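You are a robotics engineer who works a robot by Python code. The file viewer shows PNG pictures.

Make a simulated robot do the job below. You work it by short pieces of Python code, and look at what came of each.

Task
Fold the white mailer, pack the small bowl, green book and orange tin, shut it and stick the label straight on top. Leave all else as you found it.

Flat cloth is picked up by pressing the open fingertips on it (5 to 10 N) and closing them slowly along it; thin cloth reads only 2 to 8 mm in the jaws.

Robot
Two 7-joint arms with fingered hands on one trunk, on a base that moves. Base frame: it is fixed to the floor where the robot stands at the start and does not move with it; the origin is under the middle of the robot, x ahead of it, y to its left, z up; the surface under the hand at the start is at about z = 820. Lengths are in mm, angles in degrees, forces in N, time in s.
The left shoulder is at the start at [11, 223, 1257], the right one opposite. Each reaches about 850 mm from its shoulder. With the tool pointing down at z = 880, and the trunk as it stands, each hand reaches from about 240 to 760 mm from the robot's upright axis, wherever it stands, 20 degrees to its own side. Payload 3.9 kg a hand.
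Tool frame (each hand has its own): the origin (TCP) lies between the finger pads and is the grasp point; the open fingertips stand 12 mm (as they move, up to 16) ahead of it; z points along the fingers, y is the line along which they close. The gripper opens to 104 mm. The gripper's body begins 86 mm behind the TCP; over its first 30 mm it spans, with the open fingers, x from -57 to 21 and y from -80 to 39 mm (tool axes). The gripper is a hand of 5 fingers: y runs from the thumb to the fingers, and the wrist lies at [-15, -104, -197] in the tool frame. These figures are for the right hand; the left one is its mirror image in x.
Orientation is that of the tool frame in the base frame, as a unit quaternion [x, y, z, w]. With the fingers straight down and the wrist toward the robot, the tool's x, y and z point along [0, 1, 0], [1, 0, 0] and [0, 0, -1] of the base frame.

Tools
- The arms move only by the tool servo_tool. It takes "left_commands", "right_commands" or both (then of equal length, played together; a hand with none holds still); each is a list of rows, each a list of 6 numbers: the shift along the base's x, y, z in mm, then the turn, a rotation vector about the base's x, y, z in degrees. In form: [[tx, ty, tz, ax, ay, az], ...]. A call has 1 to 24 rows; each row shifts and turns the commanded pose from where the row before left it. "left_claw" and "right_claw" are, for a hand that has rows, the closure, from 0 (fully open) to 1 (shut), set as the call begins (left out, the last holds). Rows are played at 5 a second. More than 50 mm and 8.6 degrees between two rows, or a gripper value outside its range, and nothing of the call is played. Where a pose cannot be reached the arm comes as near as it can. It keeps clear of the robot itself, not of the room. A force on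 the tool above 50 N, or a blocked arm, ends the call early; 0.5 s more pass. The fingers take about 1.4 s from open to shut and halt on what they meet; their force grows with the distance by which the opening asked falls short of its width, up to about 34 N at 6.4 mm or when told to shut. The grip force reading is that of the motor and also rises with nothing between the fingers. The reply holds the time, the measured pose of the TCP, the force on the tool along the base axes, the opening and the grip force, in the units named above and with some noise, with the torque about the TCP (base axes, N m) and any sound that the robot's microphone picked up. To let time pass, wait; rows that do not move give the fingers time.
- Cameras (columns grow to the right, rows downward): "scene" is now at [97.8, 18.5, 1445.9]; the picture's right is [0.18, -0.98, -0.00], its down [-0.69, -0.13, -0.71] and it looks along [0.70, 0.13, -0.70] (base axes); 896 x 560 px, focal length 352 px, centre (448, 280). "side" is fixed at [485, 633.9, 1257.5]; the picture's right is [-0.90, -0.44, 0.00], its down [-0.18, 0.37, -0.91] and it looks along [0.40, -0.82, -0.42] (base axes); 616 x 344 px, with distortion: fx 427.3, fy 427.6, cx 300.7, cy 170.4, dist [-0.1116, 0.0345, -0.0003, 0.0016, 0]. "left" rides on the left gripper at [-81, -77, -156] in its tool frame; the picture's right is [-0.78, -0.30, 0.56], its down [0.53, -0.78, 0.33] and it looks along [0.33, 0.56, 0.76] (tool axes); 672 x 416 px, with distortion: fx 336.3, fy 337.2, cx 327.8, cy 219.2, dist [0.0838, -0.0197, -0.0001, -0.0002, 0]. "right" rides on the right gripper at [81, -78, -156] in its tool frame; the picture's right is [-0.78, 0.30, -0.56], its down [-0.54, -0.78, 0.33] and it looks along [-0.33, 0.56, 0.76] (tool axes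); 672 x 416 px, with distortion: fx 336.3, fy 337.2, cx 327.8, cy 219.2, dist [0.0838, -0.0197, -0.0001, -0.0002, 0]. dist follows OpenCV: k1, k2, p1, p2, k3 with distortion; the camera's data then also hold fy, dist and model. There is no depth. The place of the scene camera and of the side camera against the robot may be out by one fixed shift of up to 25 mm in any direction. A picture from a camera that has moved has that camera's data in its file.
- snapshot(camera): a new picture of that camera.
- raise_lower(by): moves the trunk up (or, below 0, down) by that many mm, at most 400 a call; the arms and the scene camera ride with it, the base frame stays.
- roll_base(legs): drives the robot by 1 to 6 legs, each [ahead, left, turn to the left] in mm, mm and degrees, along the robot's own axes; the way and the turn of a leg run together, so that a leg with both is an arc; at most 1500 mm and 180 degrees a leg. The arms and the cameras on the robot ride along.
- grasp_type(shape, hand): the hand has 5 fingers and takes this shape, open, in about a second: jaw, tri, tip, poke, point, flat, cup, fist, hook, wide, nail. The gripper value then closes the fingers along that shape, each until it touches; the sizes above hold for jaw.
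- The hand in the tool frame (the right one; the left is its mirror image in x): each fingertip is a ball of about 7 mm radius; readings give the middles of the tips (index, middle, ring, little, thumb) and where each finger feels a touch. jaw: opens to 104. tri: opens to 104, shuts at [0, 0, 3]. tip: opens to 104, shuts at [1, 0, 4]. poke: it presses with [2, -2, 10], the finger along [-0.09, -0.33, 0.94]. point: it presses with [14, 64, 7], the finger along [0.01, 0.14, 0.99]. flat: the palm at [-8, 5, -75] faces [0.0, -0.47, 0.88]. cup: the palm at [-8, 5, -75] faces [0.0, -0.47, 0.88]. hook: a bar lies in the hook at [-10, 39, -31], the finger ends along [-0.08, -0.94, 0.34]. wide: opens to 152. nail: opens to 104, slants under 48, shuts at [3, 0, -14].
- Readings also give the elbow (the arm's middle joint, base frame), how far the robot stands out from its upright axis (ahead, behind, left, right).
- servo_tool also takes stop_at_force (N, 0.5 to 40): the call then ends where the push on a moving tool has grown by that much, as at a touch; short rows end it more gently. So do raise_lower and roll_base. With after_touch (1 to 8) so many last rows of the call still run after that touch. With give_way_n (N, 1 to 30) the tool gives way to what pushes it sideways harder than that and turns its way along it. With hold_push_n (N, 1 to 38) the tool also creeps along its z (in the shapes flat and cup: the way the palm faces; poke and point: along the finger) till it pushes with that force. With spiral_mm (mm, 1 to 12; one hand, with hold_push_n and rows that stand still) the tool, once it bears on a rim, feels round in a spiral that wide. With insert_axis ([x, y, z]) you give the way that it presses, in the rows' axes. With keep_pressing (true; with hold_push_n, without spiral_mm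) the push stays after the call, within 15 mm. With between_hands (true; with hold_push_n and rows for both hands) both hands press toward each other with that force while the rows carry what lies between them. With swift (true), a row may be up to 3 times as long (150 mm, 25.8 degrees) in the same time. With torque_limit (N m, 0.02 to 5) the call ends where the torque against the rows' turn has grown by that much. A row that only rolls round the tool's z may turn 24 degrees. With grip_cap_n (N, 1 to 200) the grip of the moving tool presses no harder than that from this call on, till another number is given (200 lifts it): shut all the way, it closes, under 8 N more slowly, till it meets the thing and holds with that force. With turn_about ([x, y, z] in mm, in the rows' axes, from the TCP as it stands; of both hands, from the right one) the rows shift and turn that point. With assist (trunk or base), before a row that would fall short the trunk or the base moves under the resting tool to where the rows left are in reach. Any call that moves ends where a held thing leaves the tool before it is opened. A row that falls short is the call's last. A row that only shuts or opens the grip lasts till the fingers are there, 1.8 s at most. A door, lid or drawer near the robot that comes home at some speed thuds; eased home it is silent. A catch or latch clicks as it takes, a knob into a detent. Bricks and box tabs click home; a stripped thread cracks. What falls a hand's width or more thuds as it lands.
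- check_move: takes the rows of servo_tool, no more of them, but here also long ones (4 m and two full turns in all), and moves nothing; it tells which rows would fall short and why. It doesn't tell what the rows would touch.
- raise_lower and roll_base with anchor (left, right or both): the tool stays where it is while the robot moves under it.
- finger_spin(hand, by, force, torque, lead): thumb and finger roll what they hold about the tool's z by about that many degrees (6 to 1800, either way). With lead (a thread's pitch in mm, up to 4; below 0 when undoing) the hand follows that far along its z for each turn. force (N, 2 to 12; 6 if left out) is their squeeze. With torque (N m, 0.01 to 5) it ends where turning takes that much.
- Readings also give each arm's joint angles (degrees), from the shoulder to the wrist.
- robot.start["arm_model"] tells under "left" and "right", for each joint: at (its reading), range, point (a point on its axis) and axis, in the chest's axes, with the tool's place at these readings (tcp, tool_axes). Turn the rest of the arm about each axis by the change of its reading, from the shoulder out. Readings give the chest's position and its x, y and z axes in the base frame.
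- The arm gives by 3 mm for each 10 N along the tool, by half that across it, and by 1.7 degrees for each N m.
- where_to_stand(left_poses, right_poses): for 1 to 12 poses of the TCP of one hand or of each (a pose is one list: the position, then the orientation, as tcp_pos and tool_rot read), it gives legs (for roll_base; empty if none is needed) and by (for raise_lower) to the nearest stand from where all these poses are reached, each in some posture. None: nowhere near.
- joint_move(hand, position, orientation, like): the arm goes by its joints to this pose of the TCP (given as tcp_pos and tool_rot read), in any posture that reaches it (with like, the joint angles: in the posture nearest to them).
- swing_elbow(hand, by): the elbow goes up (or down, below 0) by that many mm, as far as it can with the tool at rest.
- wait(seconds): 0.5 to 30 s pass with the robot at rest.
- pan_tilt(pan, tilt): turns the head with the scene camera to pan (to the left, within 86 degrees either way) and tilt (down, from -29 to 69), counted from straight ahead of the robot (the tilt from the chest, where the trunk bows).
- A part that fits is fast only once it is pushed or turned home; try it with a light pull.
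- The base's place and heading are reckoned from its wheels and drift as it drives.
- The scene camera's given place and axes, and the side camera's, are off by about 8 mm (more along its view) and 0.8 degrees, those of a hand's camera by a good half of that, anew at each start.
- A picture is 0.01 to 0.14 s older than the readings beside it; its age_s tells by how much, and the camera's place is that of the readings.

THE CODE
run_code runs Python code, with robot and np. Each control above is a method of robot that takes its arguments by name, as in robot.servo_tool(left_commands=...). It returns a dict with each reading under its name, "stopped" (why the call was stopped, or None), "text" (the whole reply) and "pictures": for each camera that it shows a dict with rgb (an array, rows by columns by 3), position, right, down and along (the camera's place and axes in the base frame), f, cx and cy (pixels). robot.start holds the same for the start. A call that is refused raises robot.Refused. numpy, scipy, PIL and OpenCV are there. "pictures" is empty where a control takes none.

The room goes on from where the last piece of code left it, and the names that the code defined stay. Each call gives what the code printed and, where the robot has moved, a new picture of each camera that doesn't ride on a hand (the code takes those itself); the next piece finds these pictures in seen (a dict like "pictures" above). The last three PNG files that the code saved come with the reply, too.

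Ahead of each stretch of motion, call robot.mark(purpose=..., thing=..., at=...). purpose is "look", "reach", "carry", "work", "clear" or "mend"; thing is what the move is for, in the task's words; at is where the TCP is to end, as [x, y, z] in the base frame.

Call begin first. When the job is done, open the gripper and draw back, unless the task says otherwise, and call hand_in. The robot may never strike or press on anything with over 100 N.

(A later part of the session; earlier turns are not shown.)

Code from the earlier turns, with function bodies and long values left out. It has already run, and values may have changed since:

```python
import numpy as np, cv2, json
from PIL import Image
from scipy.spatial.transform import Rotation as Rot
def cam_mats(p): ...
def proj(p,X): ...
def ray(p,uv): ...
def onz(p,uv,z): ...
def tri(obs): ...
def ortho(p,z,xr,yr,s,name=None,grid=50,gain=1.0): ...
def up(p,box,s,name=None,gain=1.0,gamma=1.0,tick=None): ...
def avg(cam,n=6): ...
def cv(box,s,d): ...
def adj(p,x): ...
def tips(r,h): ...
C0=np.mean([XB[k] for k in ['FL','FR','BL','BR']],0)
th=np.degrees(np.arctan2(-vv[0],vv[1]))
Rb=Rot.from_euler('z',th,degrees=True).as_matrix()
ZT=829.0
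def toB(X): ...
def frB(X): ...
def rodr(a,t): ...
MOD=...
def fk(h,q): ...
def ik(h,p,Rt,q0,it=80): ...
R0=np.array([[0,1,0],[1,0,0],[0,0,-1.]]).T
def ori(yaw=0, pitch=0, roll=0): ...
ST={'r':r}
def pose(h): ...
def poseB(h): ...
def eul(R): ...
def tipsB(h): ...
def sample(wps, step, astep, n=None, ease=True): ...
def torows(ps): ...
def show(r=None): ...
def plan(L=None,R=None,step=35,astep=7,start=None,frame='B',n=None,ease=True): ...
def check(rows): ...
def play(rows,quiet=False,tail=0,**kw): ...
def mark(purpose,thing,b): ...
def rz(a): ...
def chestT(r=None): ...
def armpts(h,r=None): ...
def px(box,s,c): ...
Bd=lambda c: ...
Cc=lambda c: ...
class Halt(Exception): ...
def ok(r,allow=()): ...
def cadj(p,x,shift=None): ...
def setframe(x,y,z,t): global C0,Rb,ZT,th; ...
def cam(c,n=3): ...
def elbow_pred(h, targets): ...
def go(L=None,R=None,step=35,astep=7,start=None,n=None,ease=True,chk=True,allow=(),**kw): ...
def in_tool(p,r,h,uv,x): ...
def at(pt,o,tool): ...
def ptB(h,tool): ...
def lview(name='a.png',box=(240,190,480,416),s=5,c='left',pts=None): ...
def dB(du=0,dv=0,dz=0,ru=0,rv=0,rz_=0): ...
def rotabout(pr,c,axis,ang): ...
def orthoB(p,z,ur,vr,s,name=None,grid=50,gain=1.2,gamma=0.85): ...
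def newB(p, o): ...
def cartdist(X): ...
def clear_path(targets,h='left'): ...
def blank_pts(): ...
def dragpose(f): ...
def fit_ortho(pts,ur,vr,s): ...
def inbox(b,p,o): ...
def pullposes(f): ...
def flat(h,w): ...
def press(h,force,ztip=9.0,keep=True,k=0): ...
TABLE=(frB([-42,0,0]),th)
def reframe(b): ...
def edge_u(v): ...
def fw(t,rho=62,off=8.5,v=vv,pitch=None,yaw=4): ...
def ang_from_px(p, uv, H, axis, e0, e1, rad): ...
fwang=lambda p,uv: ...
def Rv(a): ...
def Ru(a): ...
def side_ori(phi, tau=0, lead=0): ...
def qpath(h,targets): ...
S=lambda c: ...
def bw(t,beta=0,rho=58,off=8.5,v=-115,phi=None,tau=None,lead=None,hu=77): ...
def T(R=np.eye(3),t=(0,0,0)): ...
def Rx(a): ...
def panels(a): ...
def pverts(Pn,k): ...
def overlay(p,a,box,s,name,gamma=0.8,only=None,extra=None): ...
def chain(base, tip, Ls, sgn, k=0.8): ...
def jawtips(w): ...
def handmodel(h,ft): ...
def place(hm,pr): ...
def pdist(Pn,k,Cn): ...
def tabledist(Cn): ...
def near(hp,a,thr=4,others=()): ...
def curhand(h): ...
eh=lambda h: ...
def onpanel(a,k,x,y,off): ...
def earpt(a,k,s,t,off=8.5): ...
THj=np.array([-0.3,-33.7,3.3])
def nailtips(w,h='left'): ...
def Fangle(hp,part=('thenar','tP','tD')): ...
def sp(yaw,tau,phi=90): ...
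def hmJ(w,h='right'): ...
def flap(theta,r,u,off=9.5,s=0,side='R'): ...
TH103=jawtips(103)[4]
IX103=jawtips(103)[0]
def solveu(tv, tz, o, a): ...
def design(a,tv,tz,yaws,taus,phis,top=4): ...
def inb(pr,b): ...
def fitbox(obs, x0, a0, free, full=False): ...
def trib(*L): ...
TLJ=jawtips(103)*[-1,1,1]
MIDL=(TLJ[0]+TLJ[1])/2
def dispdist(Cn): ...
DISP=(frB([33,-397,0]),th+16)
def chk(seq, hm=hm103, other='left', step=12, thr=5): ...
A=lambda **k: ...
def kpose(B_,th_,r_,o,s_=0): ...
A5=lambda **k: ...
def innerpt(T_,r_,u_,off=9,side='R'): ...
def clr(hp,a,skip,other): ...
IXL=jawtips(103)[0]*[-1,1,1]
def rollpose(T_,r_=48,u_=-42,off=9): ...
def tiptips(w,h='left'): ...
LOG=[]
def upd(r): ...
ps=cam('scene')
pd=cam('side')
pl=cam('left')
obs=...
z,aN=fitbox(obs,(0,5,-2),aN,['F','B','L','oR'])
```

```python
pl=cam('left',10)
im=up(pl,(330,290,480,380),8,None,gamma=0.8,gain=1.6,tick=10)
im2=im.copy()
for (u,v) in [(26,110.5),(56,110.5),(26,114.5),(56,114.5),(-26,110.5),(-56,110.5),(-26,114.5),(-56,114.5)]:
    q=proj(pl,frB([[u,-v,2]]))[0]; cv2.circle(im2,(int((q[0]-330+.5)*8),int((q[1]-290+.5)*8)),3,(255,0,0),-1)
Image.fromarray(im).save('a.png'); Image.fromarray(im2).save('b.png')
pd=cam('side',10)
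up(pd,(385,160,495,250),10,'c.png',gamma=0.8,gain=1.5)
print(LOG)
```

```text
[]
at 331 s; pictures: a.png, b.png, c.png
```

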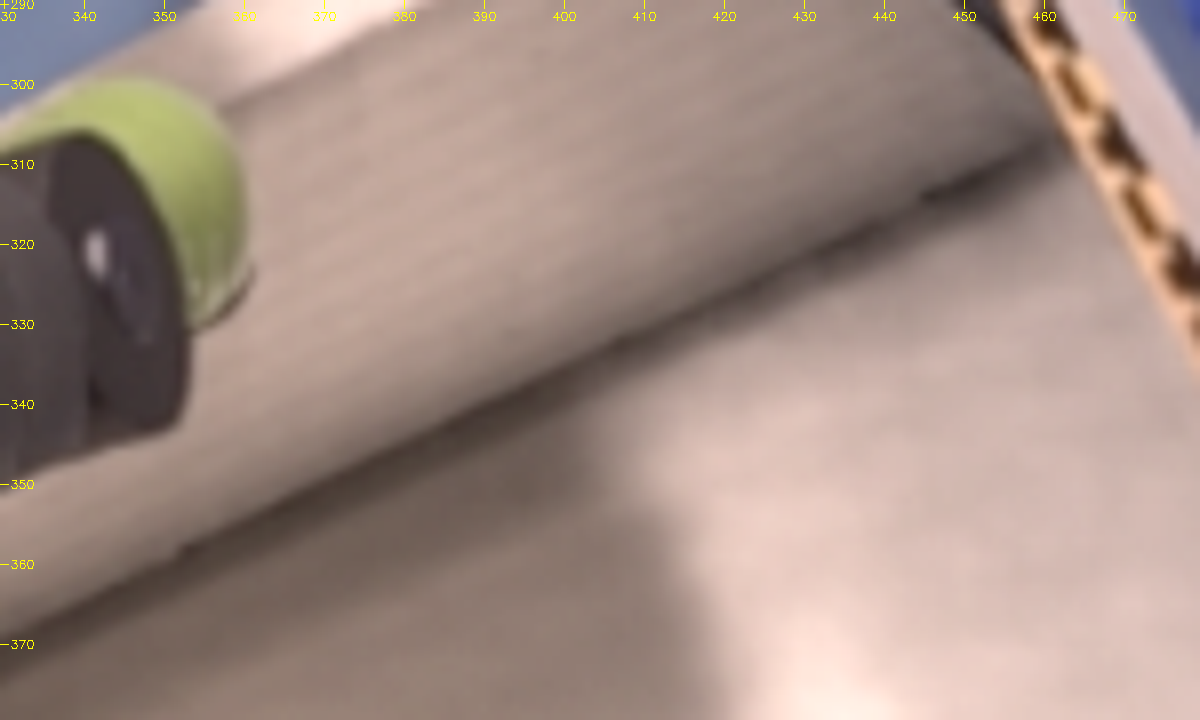

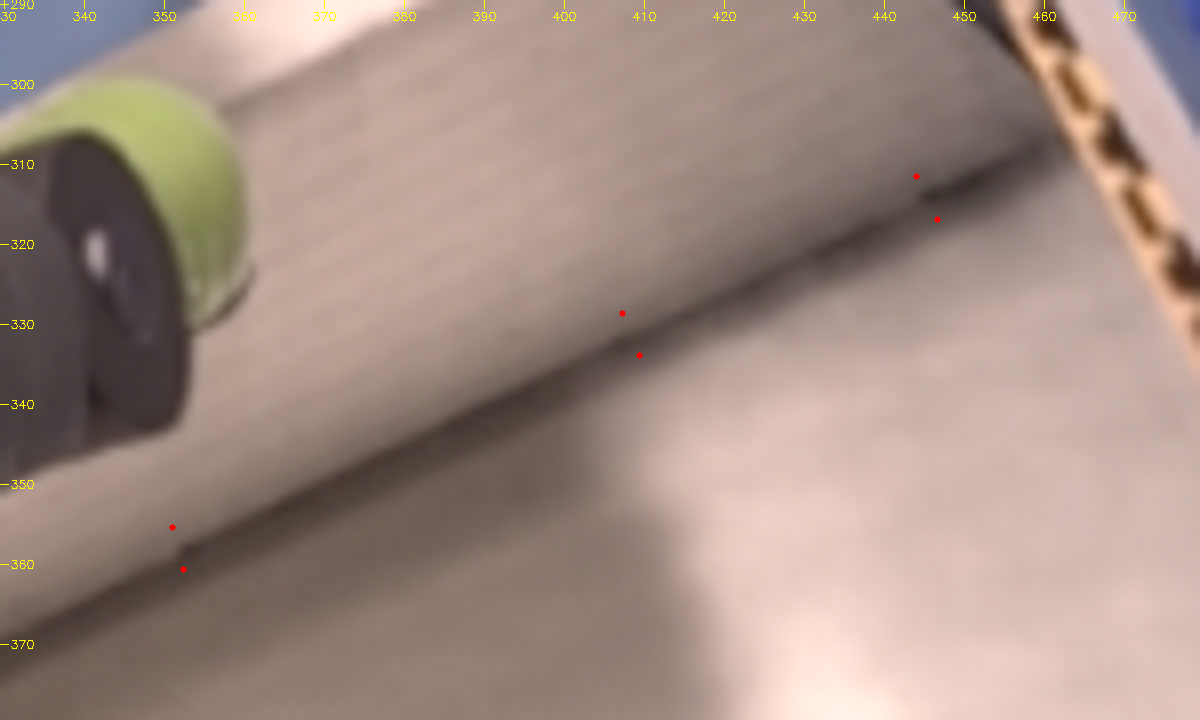

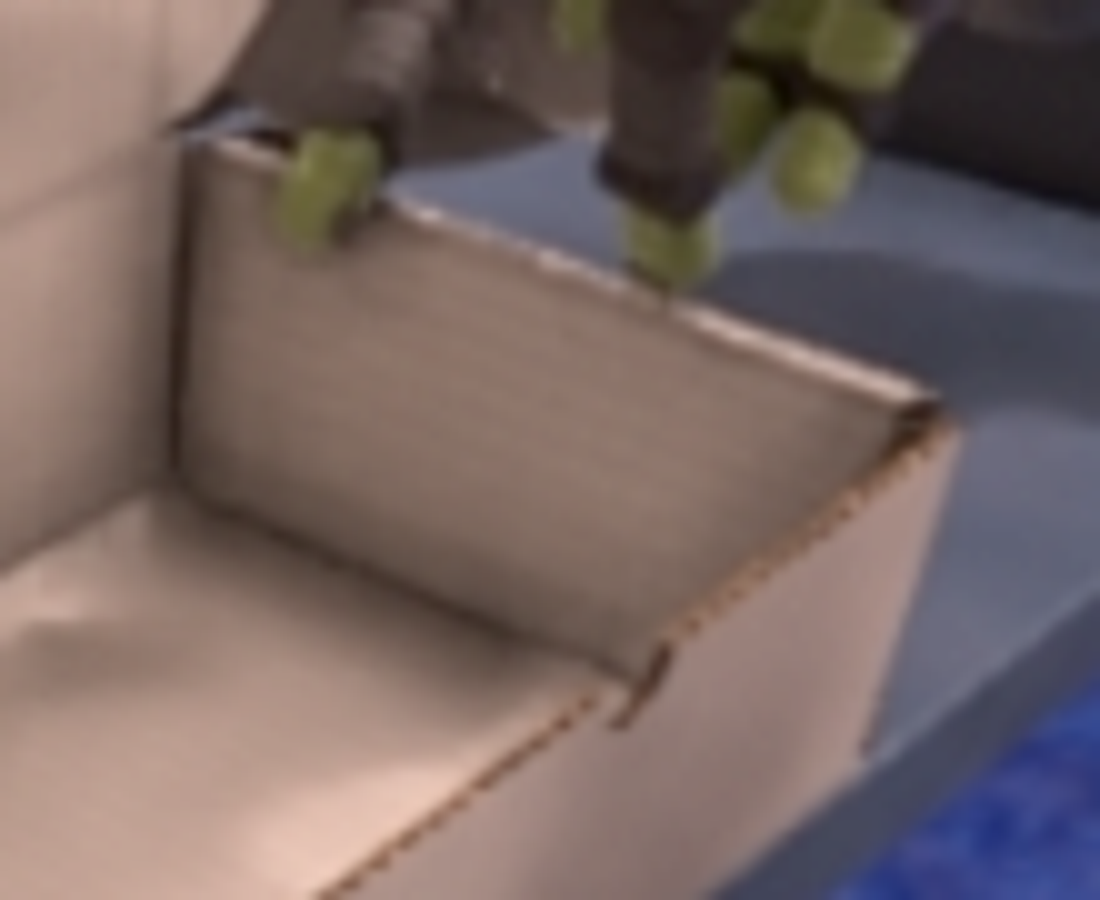

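```python
mark('work','white mailer: press the right wall home',(-32,-118,82))
go(L=[((-32,-118.5,98),ori(-90,3,0))],n=4,left_claw=1.0,tail=2)
print(tipsB('left').round(1))
r=play({'left_commands':[dB(0,0,-4)]*7},stop_at_force=27)
print(tipsB('left').round(1)); print(r['text'])
pl=lview('a.png',box=(200,200,600,416),s=3)
```

```text
t 333.1 stopped None
l B [ -30.7 -117.6   97.3] ypr [-89.8   2.9  -0.2] F [-0.4  0.9 -0.9] M [-0.01 -0.01 -0.01] w 0.0 g 22.2 jaw
r B [  97.7 -106.8   65.6] ypr [-4.5 -9.7 72.4] F [-0.2  1.   7.7] M [-0.06  0.41 -0.02] w 103.8 g 0.1 jaw
  | left_mean force: [-0.04, -0.11, -0.12]
  | right_mean force: [0.13, 0.55, 7.9]
  | right_touch: [-, -, -, -, [3.0, -54.2, -11.6]]
  | left joints allow a turn about the tool's z of: [130.0, -10.0]
  | stops so far: 2
[[ -38.5 -120.9   93.8]
 [ -19.3 -119.8   94.2]
 [  -2.4 -121.2   97.6]
 [  11.4 -121.5  108.9]
 [ -30.1 -118.5   96.2]]
t 335.1 stopped stopped in row 7 (left hand): the force on the tool changed by as much as was asked; the commanded pose now lies on the row's line, as far along as the tool got
l B [ -30.5 -119.2   90.1] ypr [-89.7   3.2  -0.2] F [ 0.9 -0.3  2.5] M [-0.02  0.02 -0.03] w 0.0 g 22.0 jaw
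r B [ 100.1 -107.5   67.4] ypr [-4.6 -9.8 72.3] F [0.3 1.5 5. ] M [-0.04  0.25 -0.03] w 103.8 g 0.0 jaw
  | right_touch: [-, -, -, -, [0.9, -54.2, -11.6]]
  | left joints allow a turn about the tool's z of: [130.0, -10.0]
  | stops so far: 2
  | stopped in row 7 (left hand): the force on the tool changed by as much as was asked; the commanded pose now lies on the row's line, as far along as the tool got
[[ -41.  -116.4   88.1]
 [ -19.7 -118.8   87.6]
 [  -2.1 -122.8   90.4]
 [  11.7 -123.   101.7]
 [ -30.1 -128.5   93. ]]
time: 335.1
left_tcp_pos: [534.7, -98.1, 910.3]
left_tool_rot: [0.985, -0.17, -0.006, 0.027]
left_contact_force: [0.7, -0.6, 2.5]
left_moment: [-0.01, 0.02, -0.03]
left_gripper_width: 0.0
left_grip_force: 22.0
left_shape: jaw
left_fingertips: [[-10.5, -2.9, 1.9], [10.8, -0.4, 2.5], [28.3, 3.8, -0.2], [42.1, 4.7, -11.5], [0.3, 9.5, -2.4]]
left_joint angles: [77.5, 27.7, -103.6, 84.6, 113.6, -39.6, -53.0]
left_elbow: [503.8, 275.7, 1211.4]
right_tcp_pos: [661.4, -131.6, 887.6]
right_tool_rot: [0.704, 0.393, 0.457, -0.376]
right_contact_force: [0.8, 1.3, 5.0]
right_moment: [0.05, 0.25, -0.03]
right_gripper_width: 103.8
right_grip_force: 0.0
right_shape: jaw
right_fingertips: [[6.0, 59.2, 3.2], [-10.7, 59.4, 3.9], [-27.4, 59.3, 0.5], [-42.5, 56.8, -19.8], [4.5, -58.4, 1.2]]
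right_touch: [-, -, -, -, [0.9, -54.2, -11.6]]
right_joint angles: [28.5, 13.5, -37.4, 65.6, 81.6, -23.4, 28.3]
right_elbow: [197.9, -306.0, 1005.2]
left joints allow a turn about the tool's z of: [130.0, -10.0]
trunk travel left (down, up): [-394.0, -2.0]
robot x, y, heading: [114.6, 21.0, -17.0]
stands out: [641.0, 298.0, 432.0, 365.0]
chest position: [83.9, 28.2, 1278.6]
chest axes: [[0.957, -0.2901, -0.0012], [0.2901, 0.957, -0.0001], [0.0012, -0.0002, 1.0]]
head pan, tilt: [15.0, 50.0]
stops so far: 2
stopped in row 7 (left hand): the force on the tool changed by as much as was asked; the commanded pose now lies on the row's line, as far along as the tool got
at 335 s; pictures: scene, side, a.png
```

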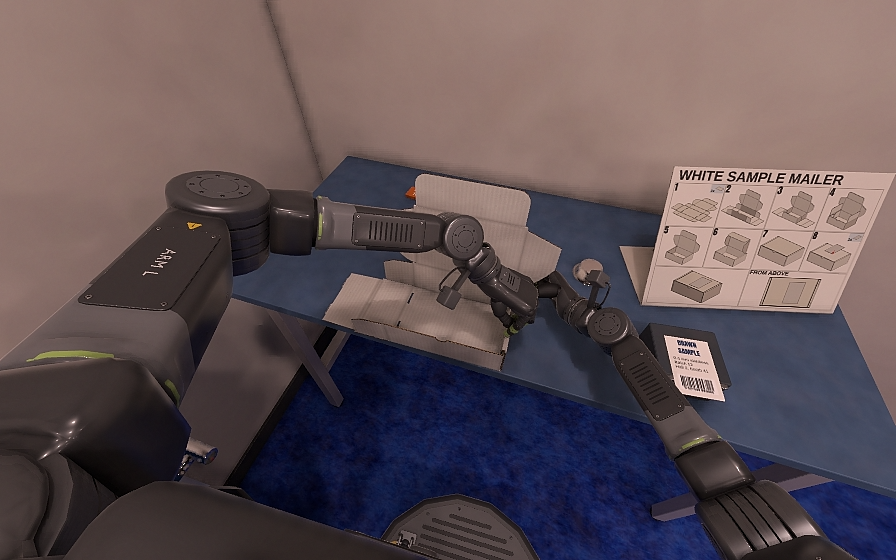

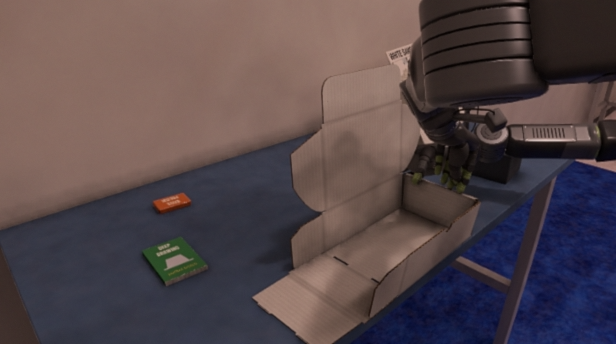

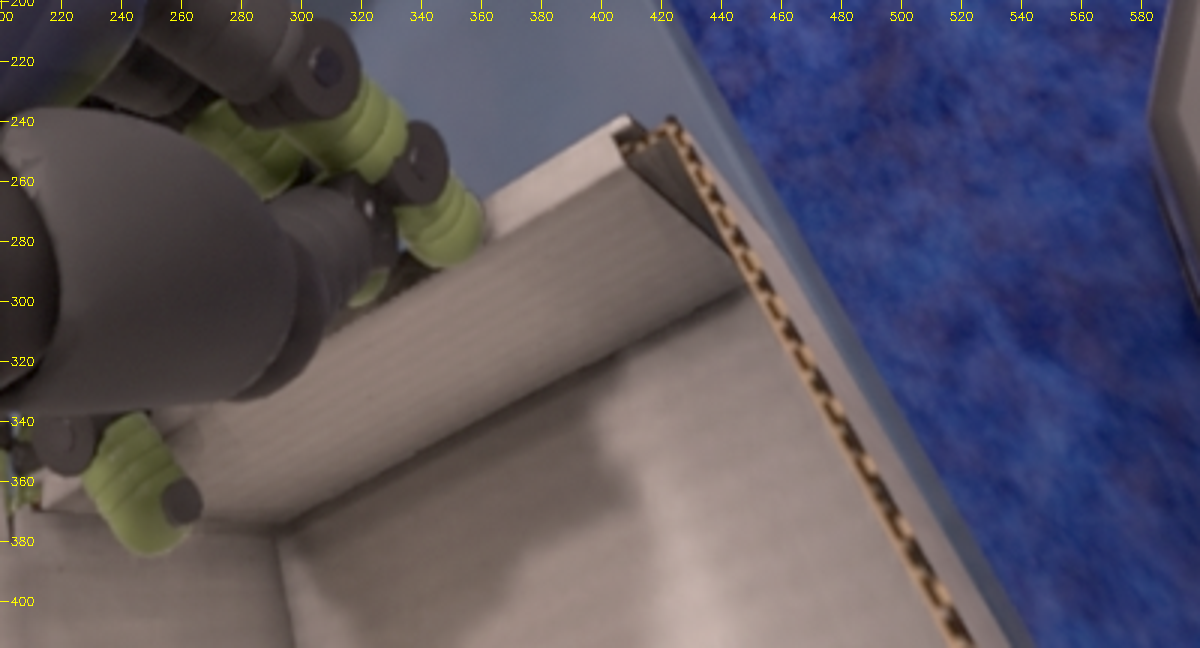

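```python
def ypr(o):
    e=Rot.from_matrix(o@R0.T).as_euler('ZYX',degrees=True); return np.array([e[0],-e[1],e[2]]).round(0)
for nm in ['BE','FE2']:
    print(nm)
    for w in globals()[nm]:
        print([ (np.round(x,0) if getattr(x,'shape',None)==(3,) else ypr(x) if getattr(x,'shape',None)==(3,3) else x) for x in w])
print(TH103,IX103,TLJ,IXL,MIDL,THj)
```

```text
BE
[array([  78., -174.,   64.]), array([  9., -16.,  79.])]
[array([  57., -175.,   67.]), array([10., -9., 75.])]
[array([  34., -171.,   67.]), array([ 9., -5., 73.])]
[array([  20., -157.,   71.]), array([ 5., -4., 72.])]
[array([  18., -136.,   79.]), array([ 1., -6., 72.])]
[array([  25., -112.,   86.]), array([ -3., -10.,  72.])]
[array([ 34., -94.,  86.]), array([ -4., -11.,  72.])]
[array([ 44., -82.,  82.]), array([ -4., -13.,  71.])]
FE2
[array([ -69., -170.,   47.]), array([ 2.,  5., 65.])]
[array([ -51., -170.,   55.]), array([ 3.,  7., 65.])]
[array([ -29., -166.,   58.]), array([ 4.,  9., 65.])]
[array([ -13., -154.,   61.]), array([ 4.,  9., 65.])]
[array([  -7., -136.,   67.]), array([ 4.,  9., 65.])]
[array([ -11., -114.,   72.]), array([ 4.,  9., 65.])]
[array([-20., -97.,  72.]), array([ 4.,  9., 65.])]
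[array([-30., -85.,  69.]), array([ 4.,  9., 65.])]
[  0.         -58.7046332    2.00579151] [ 6.         57.7046332   3.00579151] [[ -6.          57.7046332    3.00579151]
 [ 11.          58.6988417    4.        ]
 [ 27.99420849  58.7046332    0.        ]
 [ 42.99420849  56.72779923 -18.94787645]
 [ -0.         -58.7046332    2.00579151]] [-6.         57.7046332   3.00579151] [ 2.5        58.20173745  3.50289575] [ -0.3 -33.7   3.3]
at 335 s; pictures: none, as the robot has not moved
```

```python
ps=cam('scene')
print('bowl',toB(onz(ps,[(590,271)],ZT+15)).round(), 'book',toB(onz(ps,[(365,227)],ZT+10)).round(),'tin',toB(onz(ps,[(419,194)],ZT+10)).round())
print(DISP,toB(DISP[0]),TABLE,toB(TABLE[0]))
c,A=chestT()
for h in ('left','right'):
    q,e,pts=ik(h,A.T@(pose(h)[0]-c),A.T@pose(h)[1],np.array(ST['r'][h+'_joint angles'],float),it=3); print(h,toB(pts@A.T+c).round())
```

```text
bowl [[ 240. -276.   15.]] book [[225. 318.  10.]] tin [[410. 230.  10.]]
(array([ 443.83488741, -355.16513384,  820.2       ]), np.float64(-13.365792765859542)) [ -28.38710759 -391.80525629    0.        ] (array([523.95163801,  15.23817605, 820.2       ]), -20.470000000000002) [-79.13565156 -16.249813     0.        ]
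left [[-467.    2.  459.]
 [-471.   72.  459.]
 [-388.  122.  440.]
 [-187.  222.  388.]
 [-122.  158.  352.]
 [ -16.   -4.  281.]
 [ -16.  -39.  239.]]
right [[-451. -304.  459.]
 [-447. -374.  459.]
 [-400. -394.  375.]
 [-275. -429.  185.]
 [-188. -391.  156.]
 [ -10. -292.  130.]
 [  23. -253.  111.]]
at 335 s; pictures: none, as the robot has not moved
```

```python
F0=(C0[0],C0[1],ZT,th)
hL40=hmJ(40,'left'); TL40=jawtips(40)*[-1,1,1]; print(TL40.round(1))
for nm in ['iP','iM','iD','tP','tD']: print(nm,hL40[0][[i for i,n_ in enumerate(hL40[2]) if n_==nm]].round(0).tolist())
def armeval(targets,h='left',q0=None,p0=None,verbose=True):
    c,A=chestT(); q=np.array(ST['r'][h+'_joint angles'] if q0 is None else q0,float); prev=pose(h) if p0 is None else p0; out=[]
    for p,o in targets:
        worst=1e9; emax=0
        for pp,R in sample([prev,(frB(p),Rb@o)],30,7)[1:]:
            q,e,pts=ik(h,A.T@(pp-c),A.T@R,q,it=14); W=pts@A.T+c
            d=min(cartdist(W[3])[0]-88,cartdist(W[5])[0]-75,cartdist(np.linspace(W[3],W[5],8)).min()-55); worst=min(worst,d); emax=max(emax,e)
        prev=(frB(p),Rb@o)
        if verbose: print(np.round(p),ypr(o),'q',q.round(),'err %.1f'%e,'cart %.0f'%worst,'elbow',W[3].round(),'J6',W[5].round())
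    return q
MIDt=TL40[1]
for (du,dv,ps_) in [(-5,-110,30),(-5,-120,38)]:
    setframe(*F0); reframe((du,dv,ps_)); print('---',du,dv,ps_)
    T_=[((-30,-118,55),ori(-90,3,0)),((-30,-100,150),ori(-80,3,0)),((20,200,110),ori(-10,0,-45)),((70,175,52),ori(-10,0,-50)),((0,127,52),ori(0,0,-50)),((15,80,52),ori(10,0,-50)),((-68,210,52),ori(0,0,-50)),((-15,80,52),ori(-10,0,-50)),
        at((-10,300,40),ori(-80,40,0),MIDt),at((-10,275,-42),ori(-90,50,0),MIDt),at((0,128,118),ori(-90,35,0),MIDt),at((0,80,88),ori(-90,10,0),MIDt),at((0,80,22),ori(-90,0,0),MIDt)]
    armeval([(np.array(p,float),o) for p,o in T_])
setframe(*F0)
```

```text
[[ -6.   26.7   3.6]
 [ 11.   27.1   4. ]
 [ 27.4  27.7   0. ]
 [ 42.4  28.1 -13.5]
 [ -0.  -27.7   2.6]]
iP [[-6.0, 25.0, -80.0], [-6.0, 30.0, -65.0], [-6.0, 34.0, -51.0], [-6.0, 39.0, -36.0]]
iM [[-6.0, 39.0, -36.0], [-6.0, 37.0, -28.0], [-6.0, 36.0, -20.0], [-6.0, 35.0, -11.0]]
iD [[-6.0, 35.0, -11.0], [-6.0, 31.0, -4.0], [-6.0, 27.0, 4.0]]
tP [[-0.0, -41.0, -56.0], [-0.0, -40.0, -44.0], [-0.0, -40.0, -32.0], [-0.0, -40.0, -19.0]]
tD [[-0.0, -40.0, -19.0], [-0.0, -36.0, -12.0], [-0.0, -32.0, -5.0], [-0.0, -28.0, 3.0]]
--- -5 -110 30
[ -30. -118.   55.] [-90.   3.   0.] q [ 69.  10. -98.  71.  71. -33.   3.] err 0.0 cart 242 elbow [ 487.  178. 1160.] J6 [ 548. -104. 1067.]
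[ -30. -100.  150.] [-80.   3.  -0.] q [ 72.  16. -87.  88.  57. -50.  25.] err 0.0 cart 247 elbow [ 498.  212. 1180.] J6 [ 524.  -89. 1162.]
[ 20. 200. 110.] [-10.  -0. -45.] q [  5.  67. -41. 123.  13. -28. 106.] err 0.0 cart 80 elbow [ 299.  507. 1141.] J6 [ 442.  252. 1059.]
[ 70. 175.  52.] [-10.  -0. -50.] q [ 12.  56. -46. 103.  20. -15.  95.] err 0.0 cart 43 elbow [ 315.  468. 1092.] J6 [495. 247. 988.]
[  0. 127.  52.] [  0.  -0. -50.] q [ -6.  35. -30. 115.  -2. -36.  97.] err 0.0 cart -34 elbow [ 225.  407. 1005.] J6 [408. 167. 988.]
[15. 80. 52.] [ 10.  -0. -50.] q [ -4.  18. -28. 111. -15. -45.  97.] err 0.0 cart -28 elbow [207. 323. 965.] J6 [409.  98. 988.]
[-68. 210.  52.] [  0.  -0. -50.] q [-32.  39. -16. 126.  -7. -26.  97.] err 0.0 cart -30 elbow [ 130.  458. 1049.] J6 [327. 237. 988.]
[-15.  80.  52.] [-10.  -0. -50.] q [  2.  34. -36. 111.   9. -34.  86.] err 0.0 cart -31 elbow [ 258.  389. 1001.] J6 [428. 139. 988.]
[-25. 321.  26.] [-80.  40.  -0.] q [-25.  62. -18.  94.  -9.  42.  45.] err 0.0 cart -36 elbow [ 222.  521. 1128.] J6 [424. 413. 930.]
[-21. 295. -60.] [-90.  50.  -0.] q [  0.  43. -34.  55. -19.  72.  42.] err 0.0 cart -55 elbow [ 267.  434. 1034.] J6 [466. 407. 807.]
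[-11. 152. 106.] [-90.  35.  -0.] q [ 25.  63. -58. 107. -36.  20.  85.] err 0.0 cart -55 elbow [ 343.  481. 1135.] J6 [ 504.  248. 1028.]
[-11. 107.  87.] [-90.  10.  -0.] q [ 100.   40. -143.  109.  -44.   -6.  129.] err 0.0 cart 109 elbow [ 492.  347. 1306.] J6 [ 523.  143. 1084.]
[-11. 107.  26.] [-90.  -0.   0.] q [  96.   28. -146.  101.  -16.   -6.  107.] err 15.6 cart 255 elbow [ 509.  285. 1291.] J6 [ 529.  105. 1048.]
--- -5 -120 38
[ -30. -118.   55.] [-90.   3.   0.] q [ 68.   8. -96.  69.  62. -35.  16.] err 0.0 cart 242 elbow [ 482.  168. 1153.] J6 [ 545. -115. 1067.]
[ -30. -100.  150.] [-80.   3.  -0.] q [ 70.  14. -85.  86.  50. -54.  34.] err 0.0 cart 247 elbow [ 494.  198. 1173.] J6 [ 520. -104. 1162.]
[ 20. 200. 110.] [-10.  -0. -45.] q [  0.  63. -41. 131.  -4. -42. 120.] err 0.0 cart 56 elbow [ 284.  500. 1118.] J6 [ 391.  223. 1059.]
[ 70. 175.  52.] [-10.  -0. -50.] q [  1.  51. -37. 111.  -1. -26. 112.] err 0.0 cart 6 elbow [ 275.  464. 1066.] J6 [444. 225. 988.]
[  0. 127.  52.] [  0.  -0. -50.] q [-10.  29. -32. 118. -18. -44. 107.] err 0.0 cart -34 elbow [196. 382. 987.] J6 [370. 134. 988.]
[15. 80. 52.] [ 10.  -0. -50.] q [ -6.  13. -31. 112. -29. -51. 107.] err 0.0 cart -28 elbow [186. 297. 957.] J6 [380.  66. 988.]
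[-68. 210.  52.] [  0.  -0. -50.] q [-35.  29. -21. 129. -28. -34. 107.] err 0.0 cart -19 elbow [  87.  421. 1030.] J6 [279. 191. 988.]
[-15.  80.  52.] [-10.  -0. -50.] q [ -4.  26. -34. 114.  -7. -41.  94.] err 0.0 cart -31 elbow [222. 358. 978.] J6 [393. 108. 988.]
[-25. 321.  26.] [-80.  40.  -0.] q [-41.  44.   1. 106. -32.  35.  58.] err 0.0 cart -55 elbow [ 119.  491. 1090.] J6 [351. 379. 930.]
[-21. 295. -60.] [-90.  50.  -0.] q [-18.  34. -12.  71. -32.  63.  46.] err 0.0 cart -70 elbow [ 176.  424. 1013.] J6 [393. 379. 807.]
[-11. 152. 106.] [-90.  35.  -0.] q [ 20.  63. -59. 116. -49.   4.  97.] err 0.0 cart -53 elbow [ 332.  485. 1131.] J6 [ 453.  227. 1028.]
[-11. 107.  87.] [-90.  10.  -0.] q [  92.   43. -133.  115.    5.  -18.   81.] err 0.0 cart 122 elbow [ 487.  362. 1273.] J6 [ 486.  126. 1084.]
[-11. 107.  26.] [-90.  -0.   0.] q [  85.   36. -131.  106.   28.  -20.   61.] err 0.0 cart 254 elbow [ 499.  322. 1243.] J6 [ 496.   95. 1044.]
at 335 s; pictures: none, as the robot has not moved
```

```python
IXt=TL40[0]; THt=TL40[4]
def armeval(targets,h='left',q0=None,p0=None,verbose=True,dc=(0,0,0)):
    c,A=chestT(); c=c+rz(-20.5)@np.array(dc,float); q=np.array(ST['r'][h+'_joint angles'] if q0 is None else q0,float); prev=pose(h) if p0 is None else p0
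    for p,o in targets:
        worst=1e9; emax=0
        for pp,R in sample([prev,(frB(p),Rb@o)],30,7)[1:]:
            q,e,pts=ik(h,A.T@(pp-c),A.T@R,q,it=14); W=pts@A.T+c
            d=min(cartdist(W[3])[0]-88,cartdist(W[5])[0]-75,cartdist(np.linspace(W[3],W[5],8)).min()-55); worst=min(worst,d); emax=max(emax,e)
        prev=(frB(p),Rb@o)
        if verbose: print(np.round(p),ypr(o),'q',q.round(),'err %.1f'%emax,'cart %.0f'%worst,'elbow',W[3].round(),'J6',W[5].round())
    return q
for (du,dv,ps_,dc) in [(-5,-200,30,(0,0,0)),(-5,-200,30,(70,-30,0)),(-10,-190,24,(0,0,0))]:
    setframe(*F0); reframe((du,dv,ps_)); print('---',du,dv,ps_,dc)
    T_=[((-30,-118,55),ori(-90,3,0)),((-30,-100,150),ori(-85,3,0)),((20,220,130),ori(-65,35,0)),at((92,172,55),ori(-60,40,0),IXt),at((25,127,55),ori(-50,40,0),IXt),at((44,76,55),ori(-28,35,0),IXt),
        at((-60,200,60),ori(-70,45,0),THt),at((-95,173,52),ori(-85,50,0),THt),at((-46,74,52),ori(-90,50,0),THt),
        at((-10,300,40),ori(-90,50,0),MIDt),at((-10,275,-42),ori(-90,50,0),MIDt),at((0,128,118),ori(-90,35,0),MIDt),at((0,80,88),ori(-90,10,0),MIDt),at((0,80,22),ori(-90,0,0),MIDt)]
    armeval([(np.array(p,float),o) for p,o in T_],dc=dc)
setframe(*F0)
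```

```text
--- -5 -200 30 (0, 0, 0)
[ -30. -118.   55.] [-90.   3.   0.] q [ 66.  -5. -93.  56.  69. -36.   2.] err 0.0 cart 244 elbow [ 454.   97. 1145.] J6 [ 517. -189. 1067.]
[ -30. -100.  150.] [-85.   3.   0.] q [ 71.   1. -85.  74.  59. -51.  18.] err 0.0 cart 285 elbow [ 479.  130. 1173.] J6 [ 504. -172. 1162.]
[ 20. 220. 130.] [-65.  35.  -0.] q [  9.  61. -49. 126. -15. -19.  63.] err 0.0 cart 56 elbow [ 306.  487. 1112.] J6 [ 410.  209. 1052.]
[ 86. 195.  41.] [-60.  40.   0.] q [  3.  40. -37. 101. -28.  -3.  62.] err 0.0 cart -22 elbow [ 272.  417. 1022.] J6 [460. 192. 945.]
[ 15. 148.  41.] [-50.  40.  -0.] q [ -8.  24. -35. 109. -40. -19.  56.] err 0.0 cart -31 elbow [196. 355. 975.] J6 [371. 110. 945.]
[26. 93. 43.] [-28.  35.  -0.] q [ -5.   1. -36. 101. -56. -42.  58.] err 0.0 cart -29 elbow [175. 231. 951.] J6 [356. -12. 965.]
[-54. 183.  81.] [-70.  45.   0.] q [-13.  40. -35. 119. -43.  -2.  66.] err 0.0 cart -31 elbow [ 202.  438. 1024.] J6 [352. 180. 967.]
[-94. 157.  75.] [-85.  50.  -0.] q [ -9.  38. -38. 111. -43.  16.  64.] err 0.0 cart -32 elbow [ 215.  421. 1013.] J6 [369. 170. 942.]
[-46.  58.  75.] [-90.  50.  -0.] q [ 15.  30. -52.  95. -43.  16.  72.] err 0.0 cart -32 elbow [ 314.  347. 1000.] J6 [452.  84. 942.]
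[-21. 320.  22.] [-90.  50.  -0.] q [-15.  49. -23.  90. -24.  52.  51.] err 0.0 cart -32 elbow [ 217.  475. 1061.] J6 [431. 347. 889.]
[-21. 295. -60.] [-90.  50.  -0.] q [ -5.  37. -30.  69. -27.  59.  44.] err 0.0 cart -42 elbow [ 234.  417. 1012.] J6 [435. 322. 807.]
[-11. 152. 106.] [-90.  35.  -0.] q [ 42.  55. -81. 112. -45.   3.  97.] err 0.0 cart -34 elbow [ 394.  437. 1131.] J6 [ 473.  164. 1028.]
[-11. 107.  87.] [-90.  10.  -0.] q [  94.   28. -135.  108.    1.  -15.   91.] err 0.0 cart 156 elbow [ 510.  282. 1287.] J6 [ 492.   59. 1084.]
[-11. 107.  26.] [-90.  -0.   0.] q [  91.   19. -138.   99.   22.  -14.   75.] err 0.0 cart 311 elbow [ 514.  228. 1269.] J6 [ 498.   26. 1044.]
--- -5 -200 30 (70, -30, 0)
[ -30. -118.   55.] [-90.   3.   0.] q [ 62.   6. -92.  81.  49. -43.  21.] err 0.0 cart 280 elbow [ 521.  109. 1122.] J6 [ 517. -189. 1067.]
[ -30. -100.  150.] [-85.   3.   0.] q [ 65.  10. -83.  96.  48. -59.  29.] err 0.0 cart 283 elbow [ 536.  129. 1145.] J6 [ 504. -172. 1162.]
[ 20. 220. 130.] [-65.  35.  -0.] q [-15.  71. -34. 134. -47. -17.  92.] err 0.0 cart 104 elbow [ 314.  475. 1159.] J6 [ 410.  208. 1052.]
[ 86. 195.  41.] [-60.  40.   0.] q [-16.  40. -21. 109. -60.   4.  89.] err 0.0 cart -5 elbow [ 249.  392. 1030.] J6 [460. 192. 945.]
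[ 15. 148.  41.] [-50.  40.  -0.] q [-18.  34. -36. 117. -62. -21.  81.] err 0.0 cart -5 elbow [ 224.  367. 1011.] J6 [371. 110. 945.]
[26. 93. 43.] [-28.  35.  -0.] q [-11.  15. -44. 112. -59. -50.  68.] err 0.0 cart -14 elbow [217. 258. 961.] J6 [356. -12. 965.]
[-54. 183.  81.] [-70.  45.   0.] q [ -17.   57.  -47.  124. -107.  -20.  132.] err 0.0 cart -12 elbow [ 277.  446. 1092.] J6 [352. 180. 967.]
[-94. 157.  75.] [-85.  50.  -0.] q [  15.   60.  -83.  118. -122.  -30.  151.] err 0.0 cart 43 elbow [ 367.  426. 1104.] J6 [369. 170. 942.]
[-46.  58.  75.] [-90.  50.  -0.] q [  42.   46. -100.  107. -109.  -28.  153.] err 0.0 cart 87 elbow [ 458.  344. 1097.] J6 [452.  84. 942.]
[-21. 320.  22.] [-90.  50.  -0.] q [  56.   65. -140.   92. -131.  -70.  171.] err 8.2 cart -8 elbow [ 436.  424. 1182.] J6 [431. 347. 889.]
[-21. 295. -60.] [-90.  50.  -0.] q [  43.   49. -136.   73. -124.  -77.  171.] err 7.4 cart -5 elbow [ 447.  367. 1106.] J6 [435. 322. 807.]
[-11. 152. 106.] [-90.  35.  -0.] q [  61.   65. -112.  122.  -98.  -15.  151.] err 4.7 cart 20 elbow [ 452.  415. 1195.] J6 [ 473.  164. 1028.]
[-11. 107.  87.] [-90.  10.  -0.] q [  91.   39. -135.  122.   -1.  -23.   83.] err 0.0 cart 183 elbow [ 550.  290. 1271.] J6 [ 492.   59. 1084.]
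[-11. 107.  26.] [-90.  -0.   0.] q [  83.   33. -130.  113.   22.  -26.   61.] err 0.0 cart 297 elbow [ 556.  258. 1230.] J6 [ 498.   26. 1044.]
--- -10 -190 24 (0, 0, 0)
[ -30. -118.   55.] [-90.   3.   0.] q [ 65.  -3. -93.  60.  72. -37.  -5.] err 0.0 cart 243 elbow [ 459.  112. 1142.] J6 [ 515. -176. 1067.]
[ -30. -100.  150.] [-85.   3.   0.] q [ 70.   4. -85.  78.  63. -50.  11.] err 0.0 cart 274 elbow [ 483.  144. 1171.] J6 [ 504. -158. 1162.]
[ 20. 220. 130.] [-65.  35.  -0.] q [ 14.  64. -49. 120.  11.  -8.  41.] err 0.0 cart 74 elbow [ 317.  491. 1128.] J6 [ 450.  230. 1052.]
[ 86. 195.  41.] [-60.  40.   0.] q [ 13.  46. -46.  94.   5.   5.  36.] err 0.0 cart 16 elbow [ 315.  426. 1049.] J6 [498. 208. 945.]
[ 15. 148.  41.] [-50.  40.  -0.] q [ -7.  26. -30. 107.  -6. -11.  25.] err 0.0 cart -30 elbow [205. 365. 980.] J6 [401. 136. 945.]
[26. 93. 43.] [-28.  35.  -0.] q [-11.  -8. -21. 103. -37. -25.  26.] err 0.0 cart -30 elbow [127. 193. 958.] J6 [373.  17. 965.]
[-54. 183.  81.] [-70.  45.   0.] q [ -7.  48. -39. 115.  -6.   6.  37.] err 0.0 cart -33 elbow [ 244.  460. 1051.] J6 [389. 208. 967.]
[-94. 157.  75.] [-85.  50.  -0.] q [  5.  49. -53. 108.  -9.  21.  40.] err 0.0 cart -10 elbow [ 285.  450. 1055.] J6 [405. 196. 942.]
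[-46.  58.  75.] [-90.  50.  -0.] q [ 27.  37. -67.  92. -13.  21.  51.] err 0.0 cart 4 elbow [ 365.  365. 1039.] J6 [479. 102. 942.]
[-21. 320.  22.] [-90.  50.  -0.] q [  9.  59. -54.  80.  -4.  59.  41.] err 0.0 cart 5 elbow [ 302.  481. 1101.] J6 [485. 365. 889.]
[-21. 295. -60.] [-90.  50.  -0.] q [ 13.  44. -57.  58.  -9.  66.  37.] err 0.0 cart -28 elbow [ 311.  419. 1040.] J6 [487. 340. 807.]
[-11. 152. 106.] [-90.  35.  -0.] q [ 46.  56. -82. 106. -26.  14.  79.] err 0.0 cart -18 elbow [ 401.  438. 1142.] J6 [ 509.  179. 1028.]
[-11. 107.  87.] [-90.  10.  -0.] q [  96.   29. -137.  105.  -15.   -5.  103.] err 0.0 cart 155 elbow [ 508.  289. 1295.] J6 [ 516.   72. 1084.]
[-11. 107.  26.] [-90.  -0.   0.] q [  94.   17. -144.   96.    0.   -5.   95.] err 0.0 cart 308 elbow [ 514.  222. 1286.] J6 [ 519.   40. 1044.]
at 335 s; pictures: none, as the robot has not moved
```

```python
T_=[((-30,-118,55),ori(-90,3,0)),((-30,-100,150),ori(-85,3,0)),((20,220,130),ori(-65,35,0)),at((92,172,55),ori(-60,40,0),IXt),at((25,127,55),ori(-55,40,0),IXt),at((44,76,55),ori(-35,35,0),IXt),
        at((-60,200,60),ori(-70,45,0),THt),at((-95,173,52),ori(-85,50,0),THt),at((-46,74,52),ori(-90,50,0),THt),
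        at((-10,300,40),ori(-90,50,0),MIDt),at((-10,275,-42),ori(-90,50,0),MIDt),at((0,128,118),ori(-90,35,0),MIDt),at((0,80,88),ori(-90,10,0),MIDt),at((0,80,22),ori(-90,0,0),MIDt)]
T_=[(np.array(p,float),o) for p,o in T_]
def score(targets,dc,h='left'):
    c,A=chestT(); d_=rz(-20.5)@np.array(dc,float); c=c+d_; q=np.array(ST['r'][h+'_joint angles'],float); prev=(pose(h)[0]+d_,pose(h)[1]); we=wj=1e9; em=0; Q=[]
    for p,o in targets:
        for pp,R in sample([prev,(frB(p),Rb@o)],45,10)[1:]:
            q,e,pts=ik(h,A.T@(pp-c),A.T@R,q,it=14); W=pts@A.T+c
            we=min(we,cartdist(W[3])[0]-88,cartdist(np.linspace(W[3],W[5],8)).min()-55); wj=min(wj,cartdist(W[5])[0]-75); em=max(em,e); Q.append(q)
        prev=(frB(p),Rb@o)
    return round(we),round(wj),round(em,1),np.min(Q,0).round(),np.max(Q,0).round()
print(MOD['left']['rng'].round().tolist())
for dv,ps_ in [(-200,26),(-150,24)]:
    setframe(*F0); reframe((-10,dv,ps_))
    for dc in [(0,-100,0),(0,-180,0),(60,-100,0),(60,-160,0),(120,-60,0),(120,-130,0),(150,0,0)]:
        print(dv,ps_,dc,*score(T_,dc))
setframe(*F0)
print('legs',toB(onz(ps,[(340,402),(655,485),(662,518),(830,468)],0)).round())
```

```text
[[-66.0, 170.0], [-23.0, 147.0], [-147.0, 147.0], [2.0, 144.0], [-164.0, 164.0], [-115.0, 115.0], [-172.0, 172.0]]
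-200 26 (0, -100, 0) -6 18 0.0 [ -14.    7. -146.   44.  -50.  -44.  -45.] [ 95.  75. -14. 118. 108.  80. 126.]
-200 26 (0, -180, 0) 12 18 1528.5 [ -21.  -22. -102.    3.   -5.  -43.  -97.] [169.  76.  42. 113. 153. 114. 171.]
-200 26 (60, -100, 0) -12 18 0.0 [ -36.   16. -109.   54. -118.  -48.  -43.] [ 77.  76.  -3. 129. 106.  80. 168.]
-200 26 (60, -160, 0) 12 18 0.0 [ -29.    2. -108.   36. -103.  -46.  -45.] [ 76.  92.   3. 125. 107.  91. 158.]
-200 26 (120, -60, 0) 6 24 31.6 [ -21.   13. -146.   68. -138.  -85.  -43.] [ 96.  87. -39. 139. 106. -13. 171.]
-200 26 (120, -130, 0) 53 35 175.7 [ -36.   25. -146.   54. -144.  -97.  -42.] [101. 102. -19. 136. 105.  36. 171.]
-200 26 (150, 0, 0) -2 18 4.7 [ -12.    4. -128.   78. -142.  -73.  -45.] [ 78.  79. -61. 143. 107. -13. 171.]
-150 24 (0, -100, 0) 3 35 4.0 [ -15.    3. -117.   11.  -77.  -43.  -90.] [ 78.  74.   0. 113. 144. 101. 142.]
-150 24 (0, -180, 0) 10 19 59.6 [ -20.   17. -101.   18.   47. -114. -129.] [ 75.  78.  19. 108. 162. -18.  -7.]
-150 24 (60, -100, 0) 12 35 0.0 [   4.   24. -109.   34. -100.  -46.  -80.] [ 76.  90. -62. 124. 130.  93. 158.]
-150 24 (60, -160, 0) 7 34 24.5 [ -41.   11. -106.   19.   50. -113. -134.] [ 75.  84.  24. 121. 163. -10.   9.]
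-150 24 (120, -60, 0) -22 35 0.0 [ -52.   22. -111.   55. -123.  -54.  -42.] [ 79.  79.  17. 136. 105.  89. 157.]
-150 24 (120, -130, 0) 28 35 0.0 [   2.   29. -109.   32. -106.  -49.  -68.] [ 77.  98. -64. 133. 119.  99. 152.]
-150 24 (150, 0, 0) 13 40 23.9 [ -17.   13. -146.   69. -140.  -84.  -45.] [ 94.  89. -45. 142. 106. -14. 171.]
legs [[    1.   486.  -820.]
 [   74.  -768.  -820.]
 [  -27.  -785.  -820.]
 [  334. -1405.  -820.]]
at 335 s; pictures: none, as the robot has not moved
```

```python
def touch(hm,o,ref,pt,n,a,k,dep=0.0):
    # hand with tool point ref at pt, then shifted along n till it just touches panel k
    p,_=at(pt,o,ref); Pn=panels(a); n=np.array(n,float); lo,hi=-12,40
    ts=np.arange(hi,lo,-0.5)
    for t in ts:
        Cn,Rr,Nm=place(hm,(p+n*t,o)); d=pdist(Pn,k,Cn)-Rr
        if d.min()<=0: break
    return (p+n*(t-dep),o),Nm[d.argmin()],t
A6=lambda **k:dict(dict(F=84.5,B=86.5,L=-2,oR=89,sR=90,iR=90,eFR=90,eBR=90),**k)
def nrm(a,k): return -panels(a)[k][0][:3,2]
def earstroke(k,ref,spec,other):
    out=[]
    for ang,s,t,y in spec:
        a=A6(**{k:ang},**other); o=ori(*y); w,part,t_=touch(hL40,o,ref,earpt(a,k,s,t,8),nrm(a,k),a,k)
        out.append((a,w)); print(ang,w[0].round(),y,part,t_,'|',near(place(hL40,w),a,thr=8))
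    return out
setframe(*F0); reframe((-10,-170,26))
print('front'); SF=earstroke('eFL',THt,[(0,56,42,(-15,5,-12)),(25,56,42,(-15,5,-12)),(50,56,42,(-15,5,-12)),(75,56,42,(-15,5,-12)),(100,56,42,(-15,5,-12)),(125,56,42,(-20,8,-12)),(150,56,42,(-25,10,-12))],{})
print('back'); SB=earstroke('eBL',IXt,[(0,56,42,(-15,5,-22)),(25,56,42,(-15,5,-20)),(50,56,42,(-12,5,-16)),(75,56,42,(-10,5,-14)),(100,56,42,(-8,5,-12)),(125,56,42,(-5,5,-12)),(150,56,42,(0,5,-12))],{'eFL':88})
T1=[(np.array((-30,-118,55.)),ori(-90,3,0)),(np.array((-30,-100,150.)),ori(-85,3,0)),(np.array((-65,170,115.)),ori(-20,5,-10))]+[w for a,w in SF]+[w for a,w in SB]
q_=armeval(T1)
setframe(*F0)
```

```text
front
0 [-102.  167.   43.] (-15, 5, -12) iD 40.0 | eFL:{iM: 3, iD: -5, mD: 0, rD: 5}
25 [-74. 182.  46.] (-15, 5, -12) mD 40.0 | eFL:{iM: 6, iD: -1, mD: -2}
50 [-17. 154.  51.] (-15, 5, -12) tD 1.0 | eFL:{tD: 0}
75 [ -2. 134.  53.] (-15, 5, -12) tD 0.5 | eFL:{tP: 8, tD: 0}
100 [  2. 110.  53.] (-15, 5, -12) tD 0.5 | eFL:{tP: 4, tD: 0}
125 [-4. 85. 54.] (-20, 8, -12) tP 1.0 | eFL:{tP: 0, tD: 0}
150 [-16.  66.  54.] (-25, 10, -12) tP 6.5 | eFL:{tP: 0, tD: 1}
back
0 [103. 188.  39.] (-15, 5, -22) tD 40.0 | eBL:{tD: -5}
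25 [ 39. 186.  43.] (-15, 5, -20) iD 0.0 | eBL:{iM: 7, iD: 0}
50 [ 17. 172.  45.] (-12, 5, -16) iD 0.0 | eBL:{iM: 6, iD: 0}
75 [  2. 151.  46.] (-10, 5, -14) iD -0.5 | eBL:{iM: 3, iD: -1}
100 [ -2. 126.  46.] (-8, 5, -12) iD -0.5 | eFL:{tP: 5, tD: 0} eBL:{iP: 7, iM: 0, iD: 0}
125 [  2. 103.  46.] (-5, 5, -12) iM 2.0 | eFL:{thenar: 4, tP: -5, tD: -1} eBL:{iP: 6, iM: 0, iD: 0}
150 [14. 82. 45.] (0, 5, -12) iM 4.0 | eBL:{iP: 5, iM: 0, iD: 0, mP: 8, mM: 5, mD: 5}
[ -30. -118.   55.] [-90.   3.   0.] q [ 67.   1. -95.  64.  72. -35.  -1.] err 0.0 cart 243 elbow [ 469.  129. 1149.] J6 [ 522. -158. 1067.]
[ -30. -100.  150.] [-85.   3.   0.] q [ 71.   7. -86.  81.  62. -50.  14.] err 0.0 cart 268 elbow [ 489.  162. 1175.] J6 [ 510. -140. 1162.]
[-65. 170. 115.] [-20.   5. -10.] q [ 38.  42. -76. 136.   5. -88.  89.] err 0.0 cart 79 elbow [ 399.  382. 1080.] J6 [ 349.   86. 1117.]
[-102.  167.   43.] [-15.   5. -12.] q [ 24.  38. -78. 129. -12. -85.  94.] err 0.0 cart 31 elbow [ 346.  377. 1032.] J6 [ 307.   76. 1043.]
[-74. 182.  46.] [-15.   5. -12.] q [ 23.  42. -73. 129.  -8. -80.  92.] err 0.0 cart 36 elbow [ 345.  397. 1045.] J6 [ 333.   94. 1046.]
[-17. 154.  51.] [-15.   5. -12.] q [ 27.  38. -67. 121.  -0. -76.  85.] err 0.0 cart 40 elbow [ 363.  374. 1043.] J6 [ 393.   72. 1052.]
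[ -2. 134.  53.] [-15.   5. -12.] q [ 29.  35. -66. 117.   2. -76.  83.] err 0.0 cart 39 elbow [ 372.  354. 1038.] J6 [ 410.   54. 1053.]
[  2. 110.  53.] [-15.   5. -12.] q [ 30.  30. -66. 113.   2. -77.  82.] err 0.0 cart 41 elbow [ 378.  330. 1032.] J6 [ 417.   30. 1053.]
[-4. 85. 54.] [-20.   8. -12.] q [ 31.  28. -67. 112.  -1. -73.  80.] err 0.0 cart 44 elbow [ 379.  317. 1028.] J6 [ 411.   16. 1048.]
[-16.  66.  54.] [-25.  10. -12.] q [ 31.  27. -69. 111.  -2. -70.  77.] err 0.0 cart 45 elbow [ 379.  309. 1025.] J6 [ 404.    8. 1043.]
[103. 188.  39.] [-15.   5. -22.] q [ 29.  46. -57. 103.  18. -45.  76.] err 0.0 cart 40 elbow [ 370.  411. 1076.] J6 [ 515.  150. 1027.]
[ 39. 186.  43.] [-15.   5. -20.] q [ 21.  46. -55. 115.   8. -55.  81.] err 0.0 cart 47 elbow [ 344.  418. 1060.] J6 [ 450.  135. 1034.]
[ 17. 172.  45.] [-12.   5. -16.] q [ 21.  40. -57. 118.   2. -67.  82.] err 0.0 cart 36 elbow [ 341.  393. 1039.] J6 [ 423.  101. 1041.]
[  2. 151.  46.] [-10.   5. -14.] q [ 21.  34. -58. 117.  -2. -75.  83.] err 0.0 cart 23 elbow [ 341.  363. 1021.] J6 [ 407.   68. 1044.]
[ -2. 126.  46.] [ -8.   5. -12.] q [ 23.  28. -59. 114.  -5. -81.  82.] err 0.0 cart 21 elbow [ 344.  327. 1008.] J6 [ 402.   32. 1047.]
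[  2. 103.  46.] [ -5.   5. -12.] q [ 24.  22. -59. 110.  -7. -84.  83.] err 0.0 cart 25 elbow [ 345.  296. 1000.] J6 [ 406.    3. 1046.]
[14. 82. 45.] [ -0.   5. -12.] q [ 25.  17. -58. 105. -10. -87.  85.] err 0.0 cart 40 elbow [347. 263. 995.] J6 [ 416.  -27. 1046.]
at 335 s; pictures: none, as the robot has not moved
```

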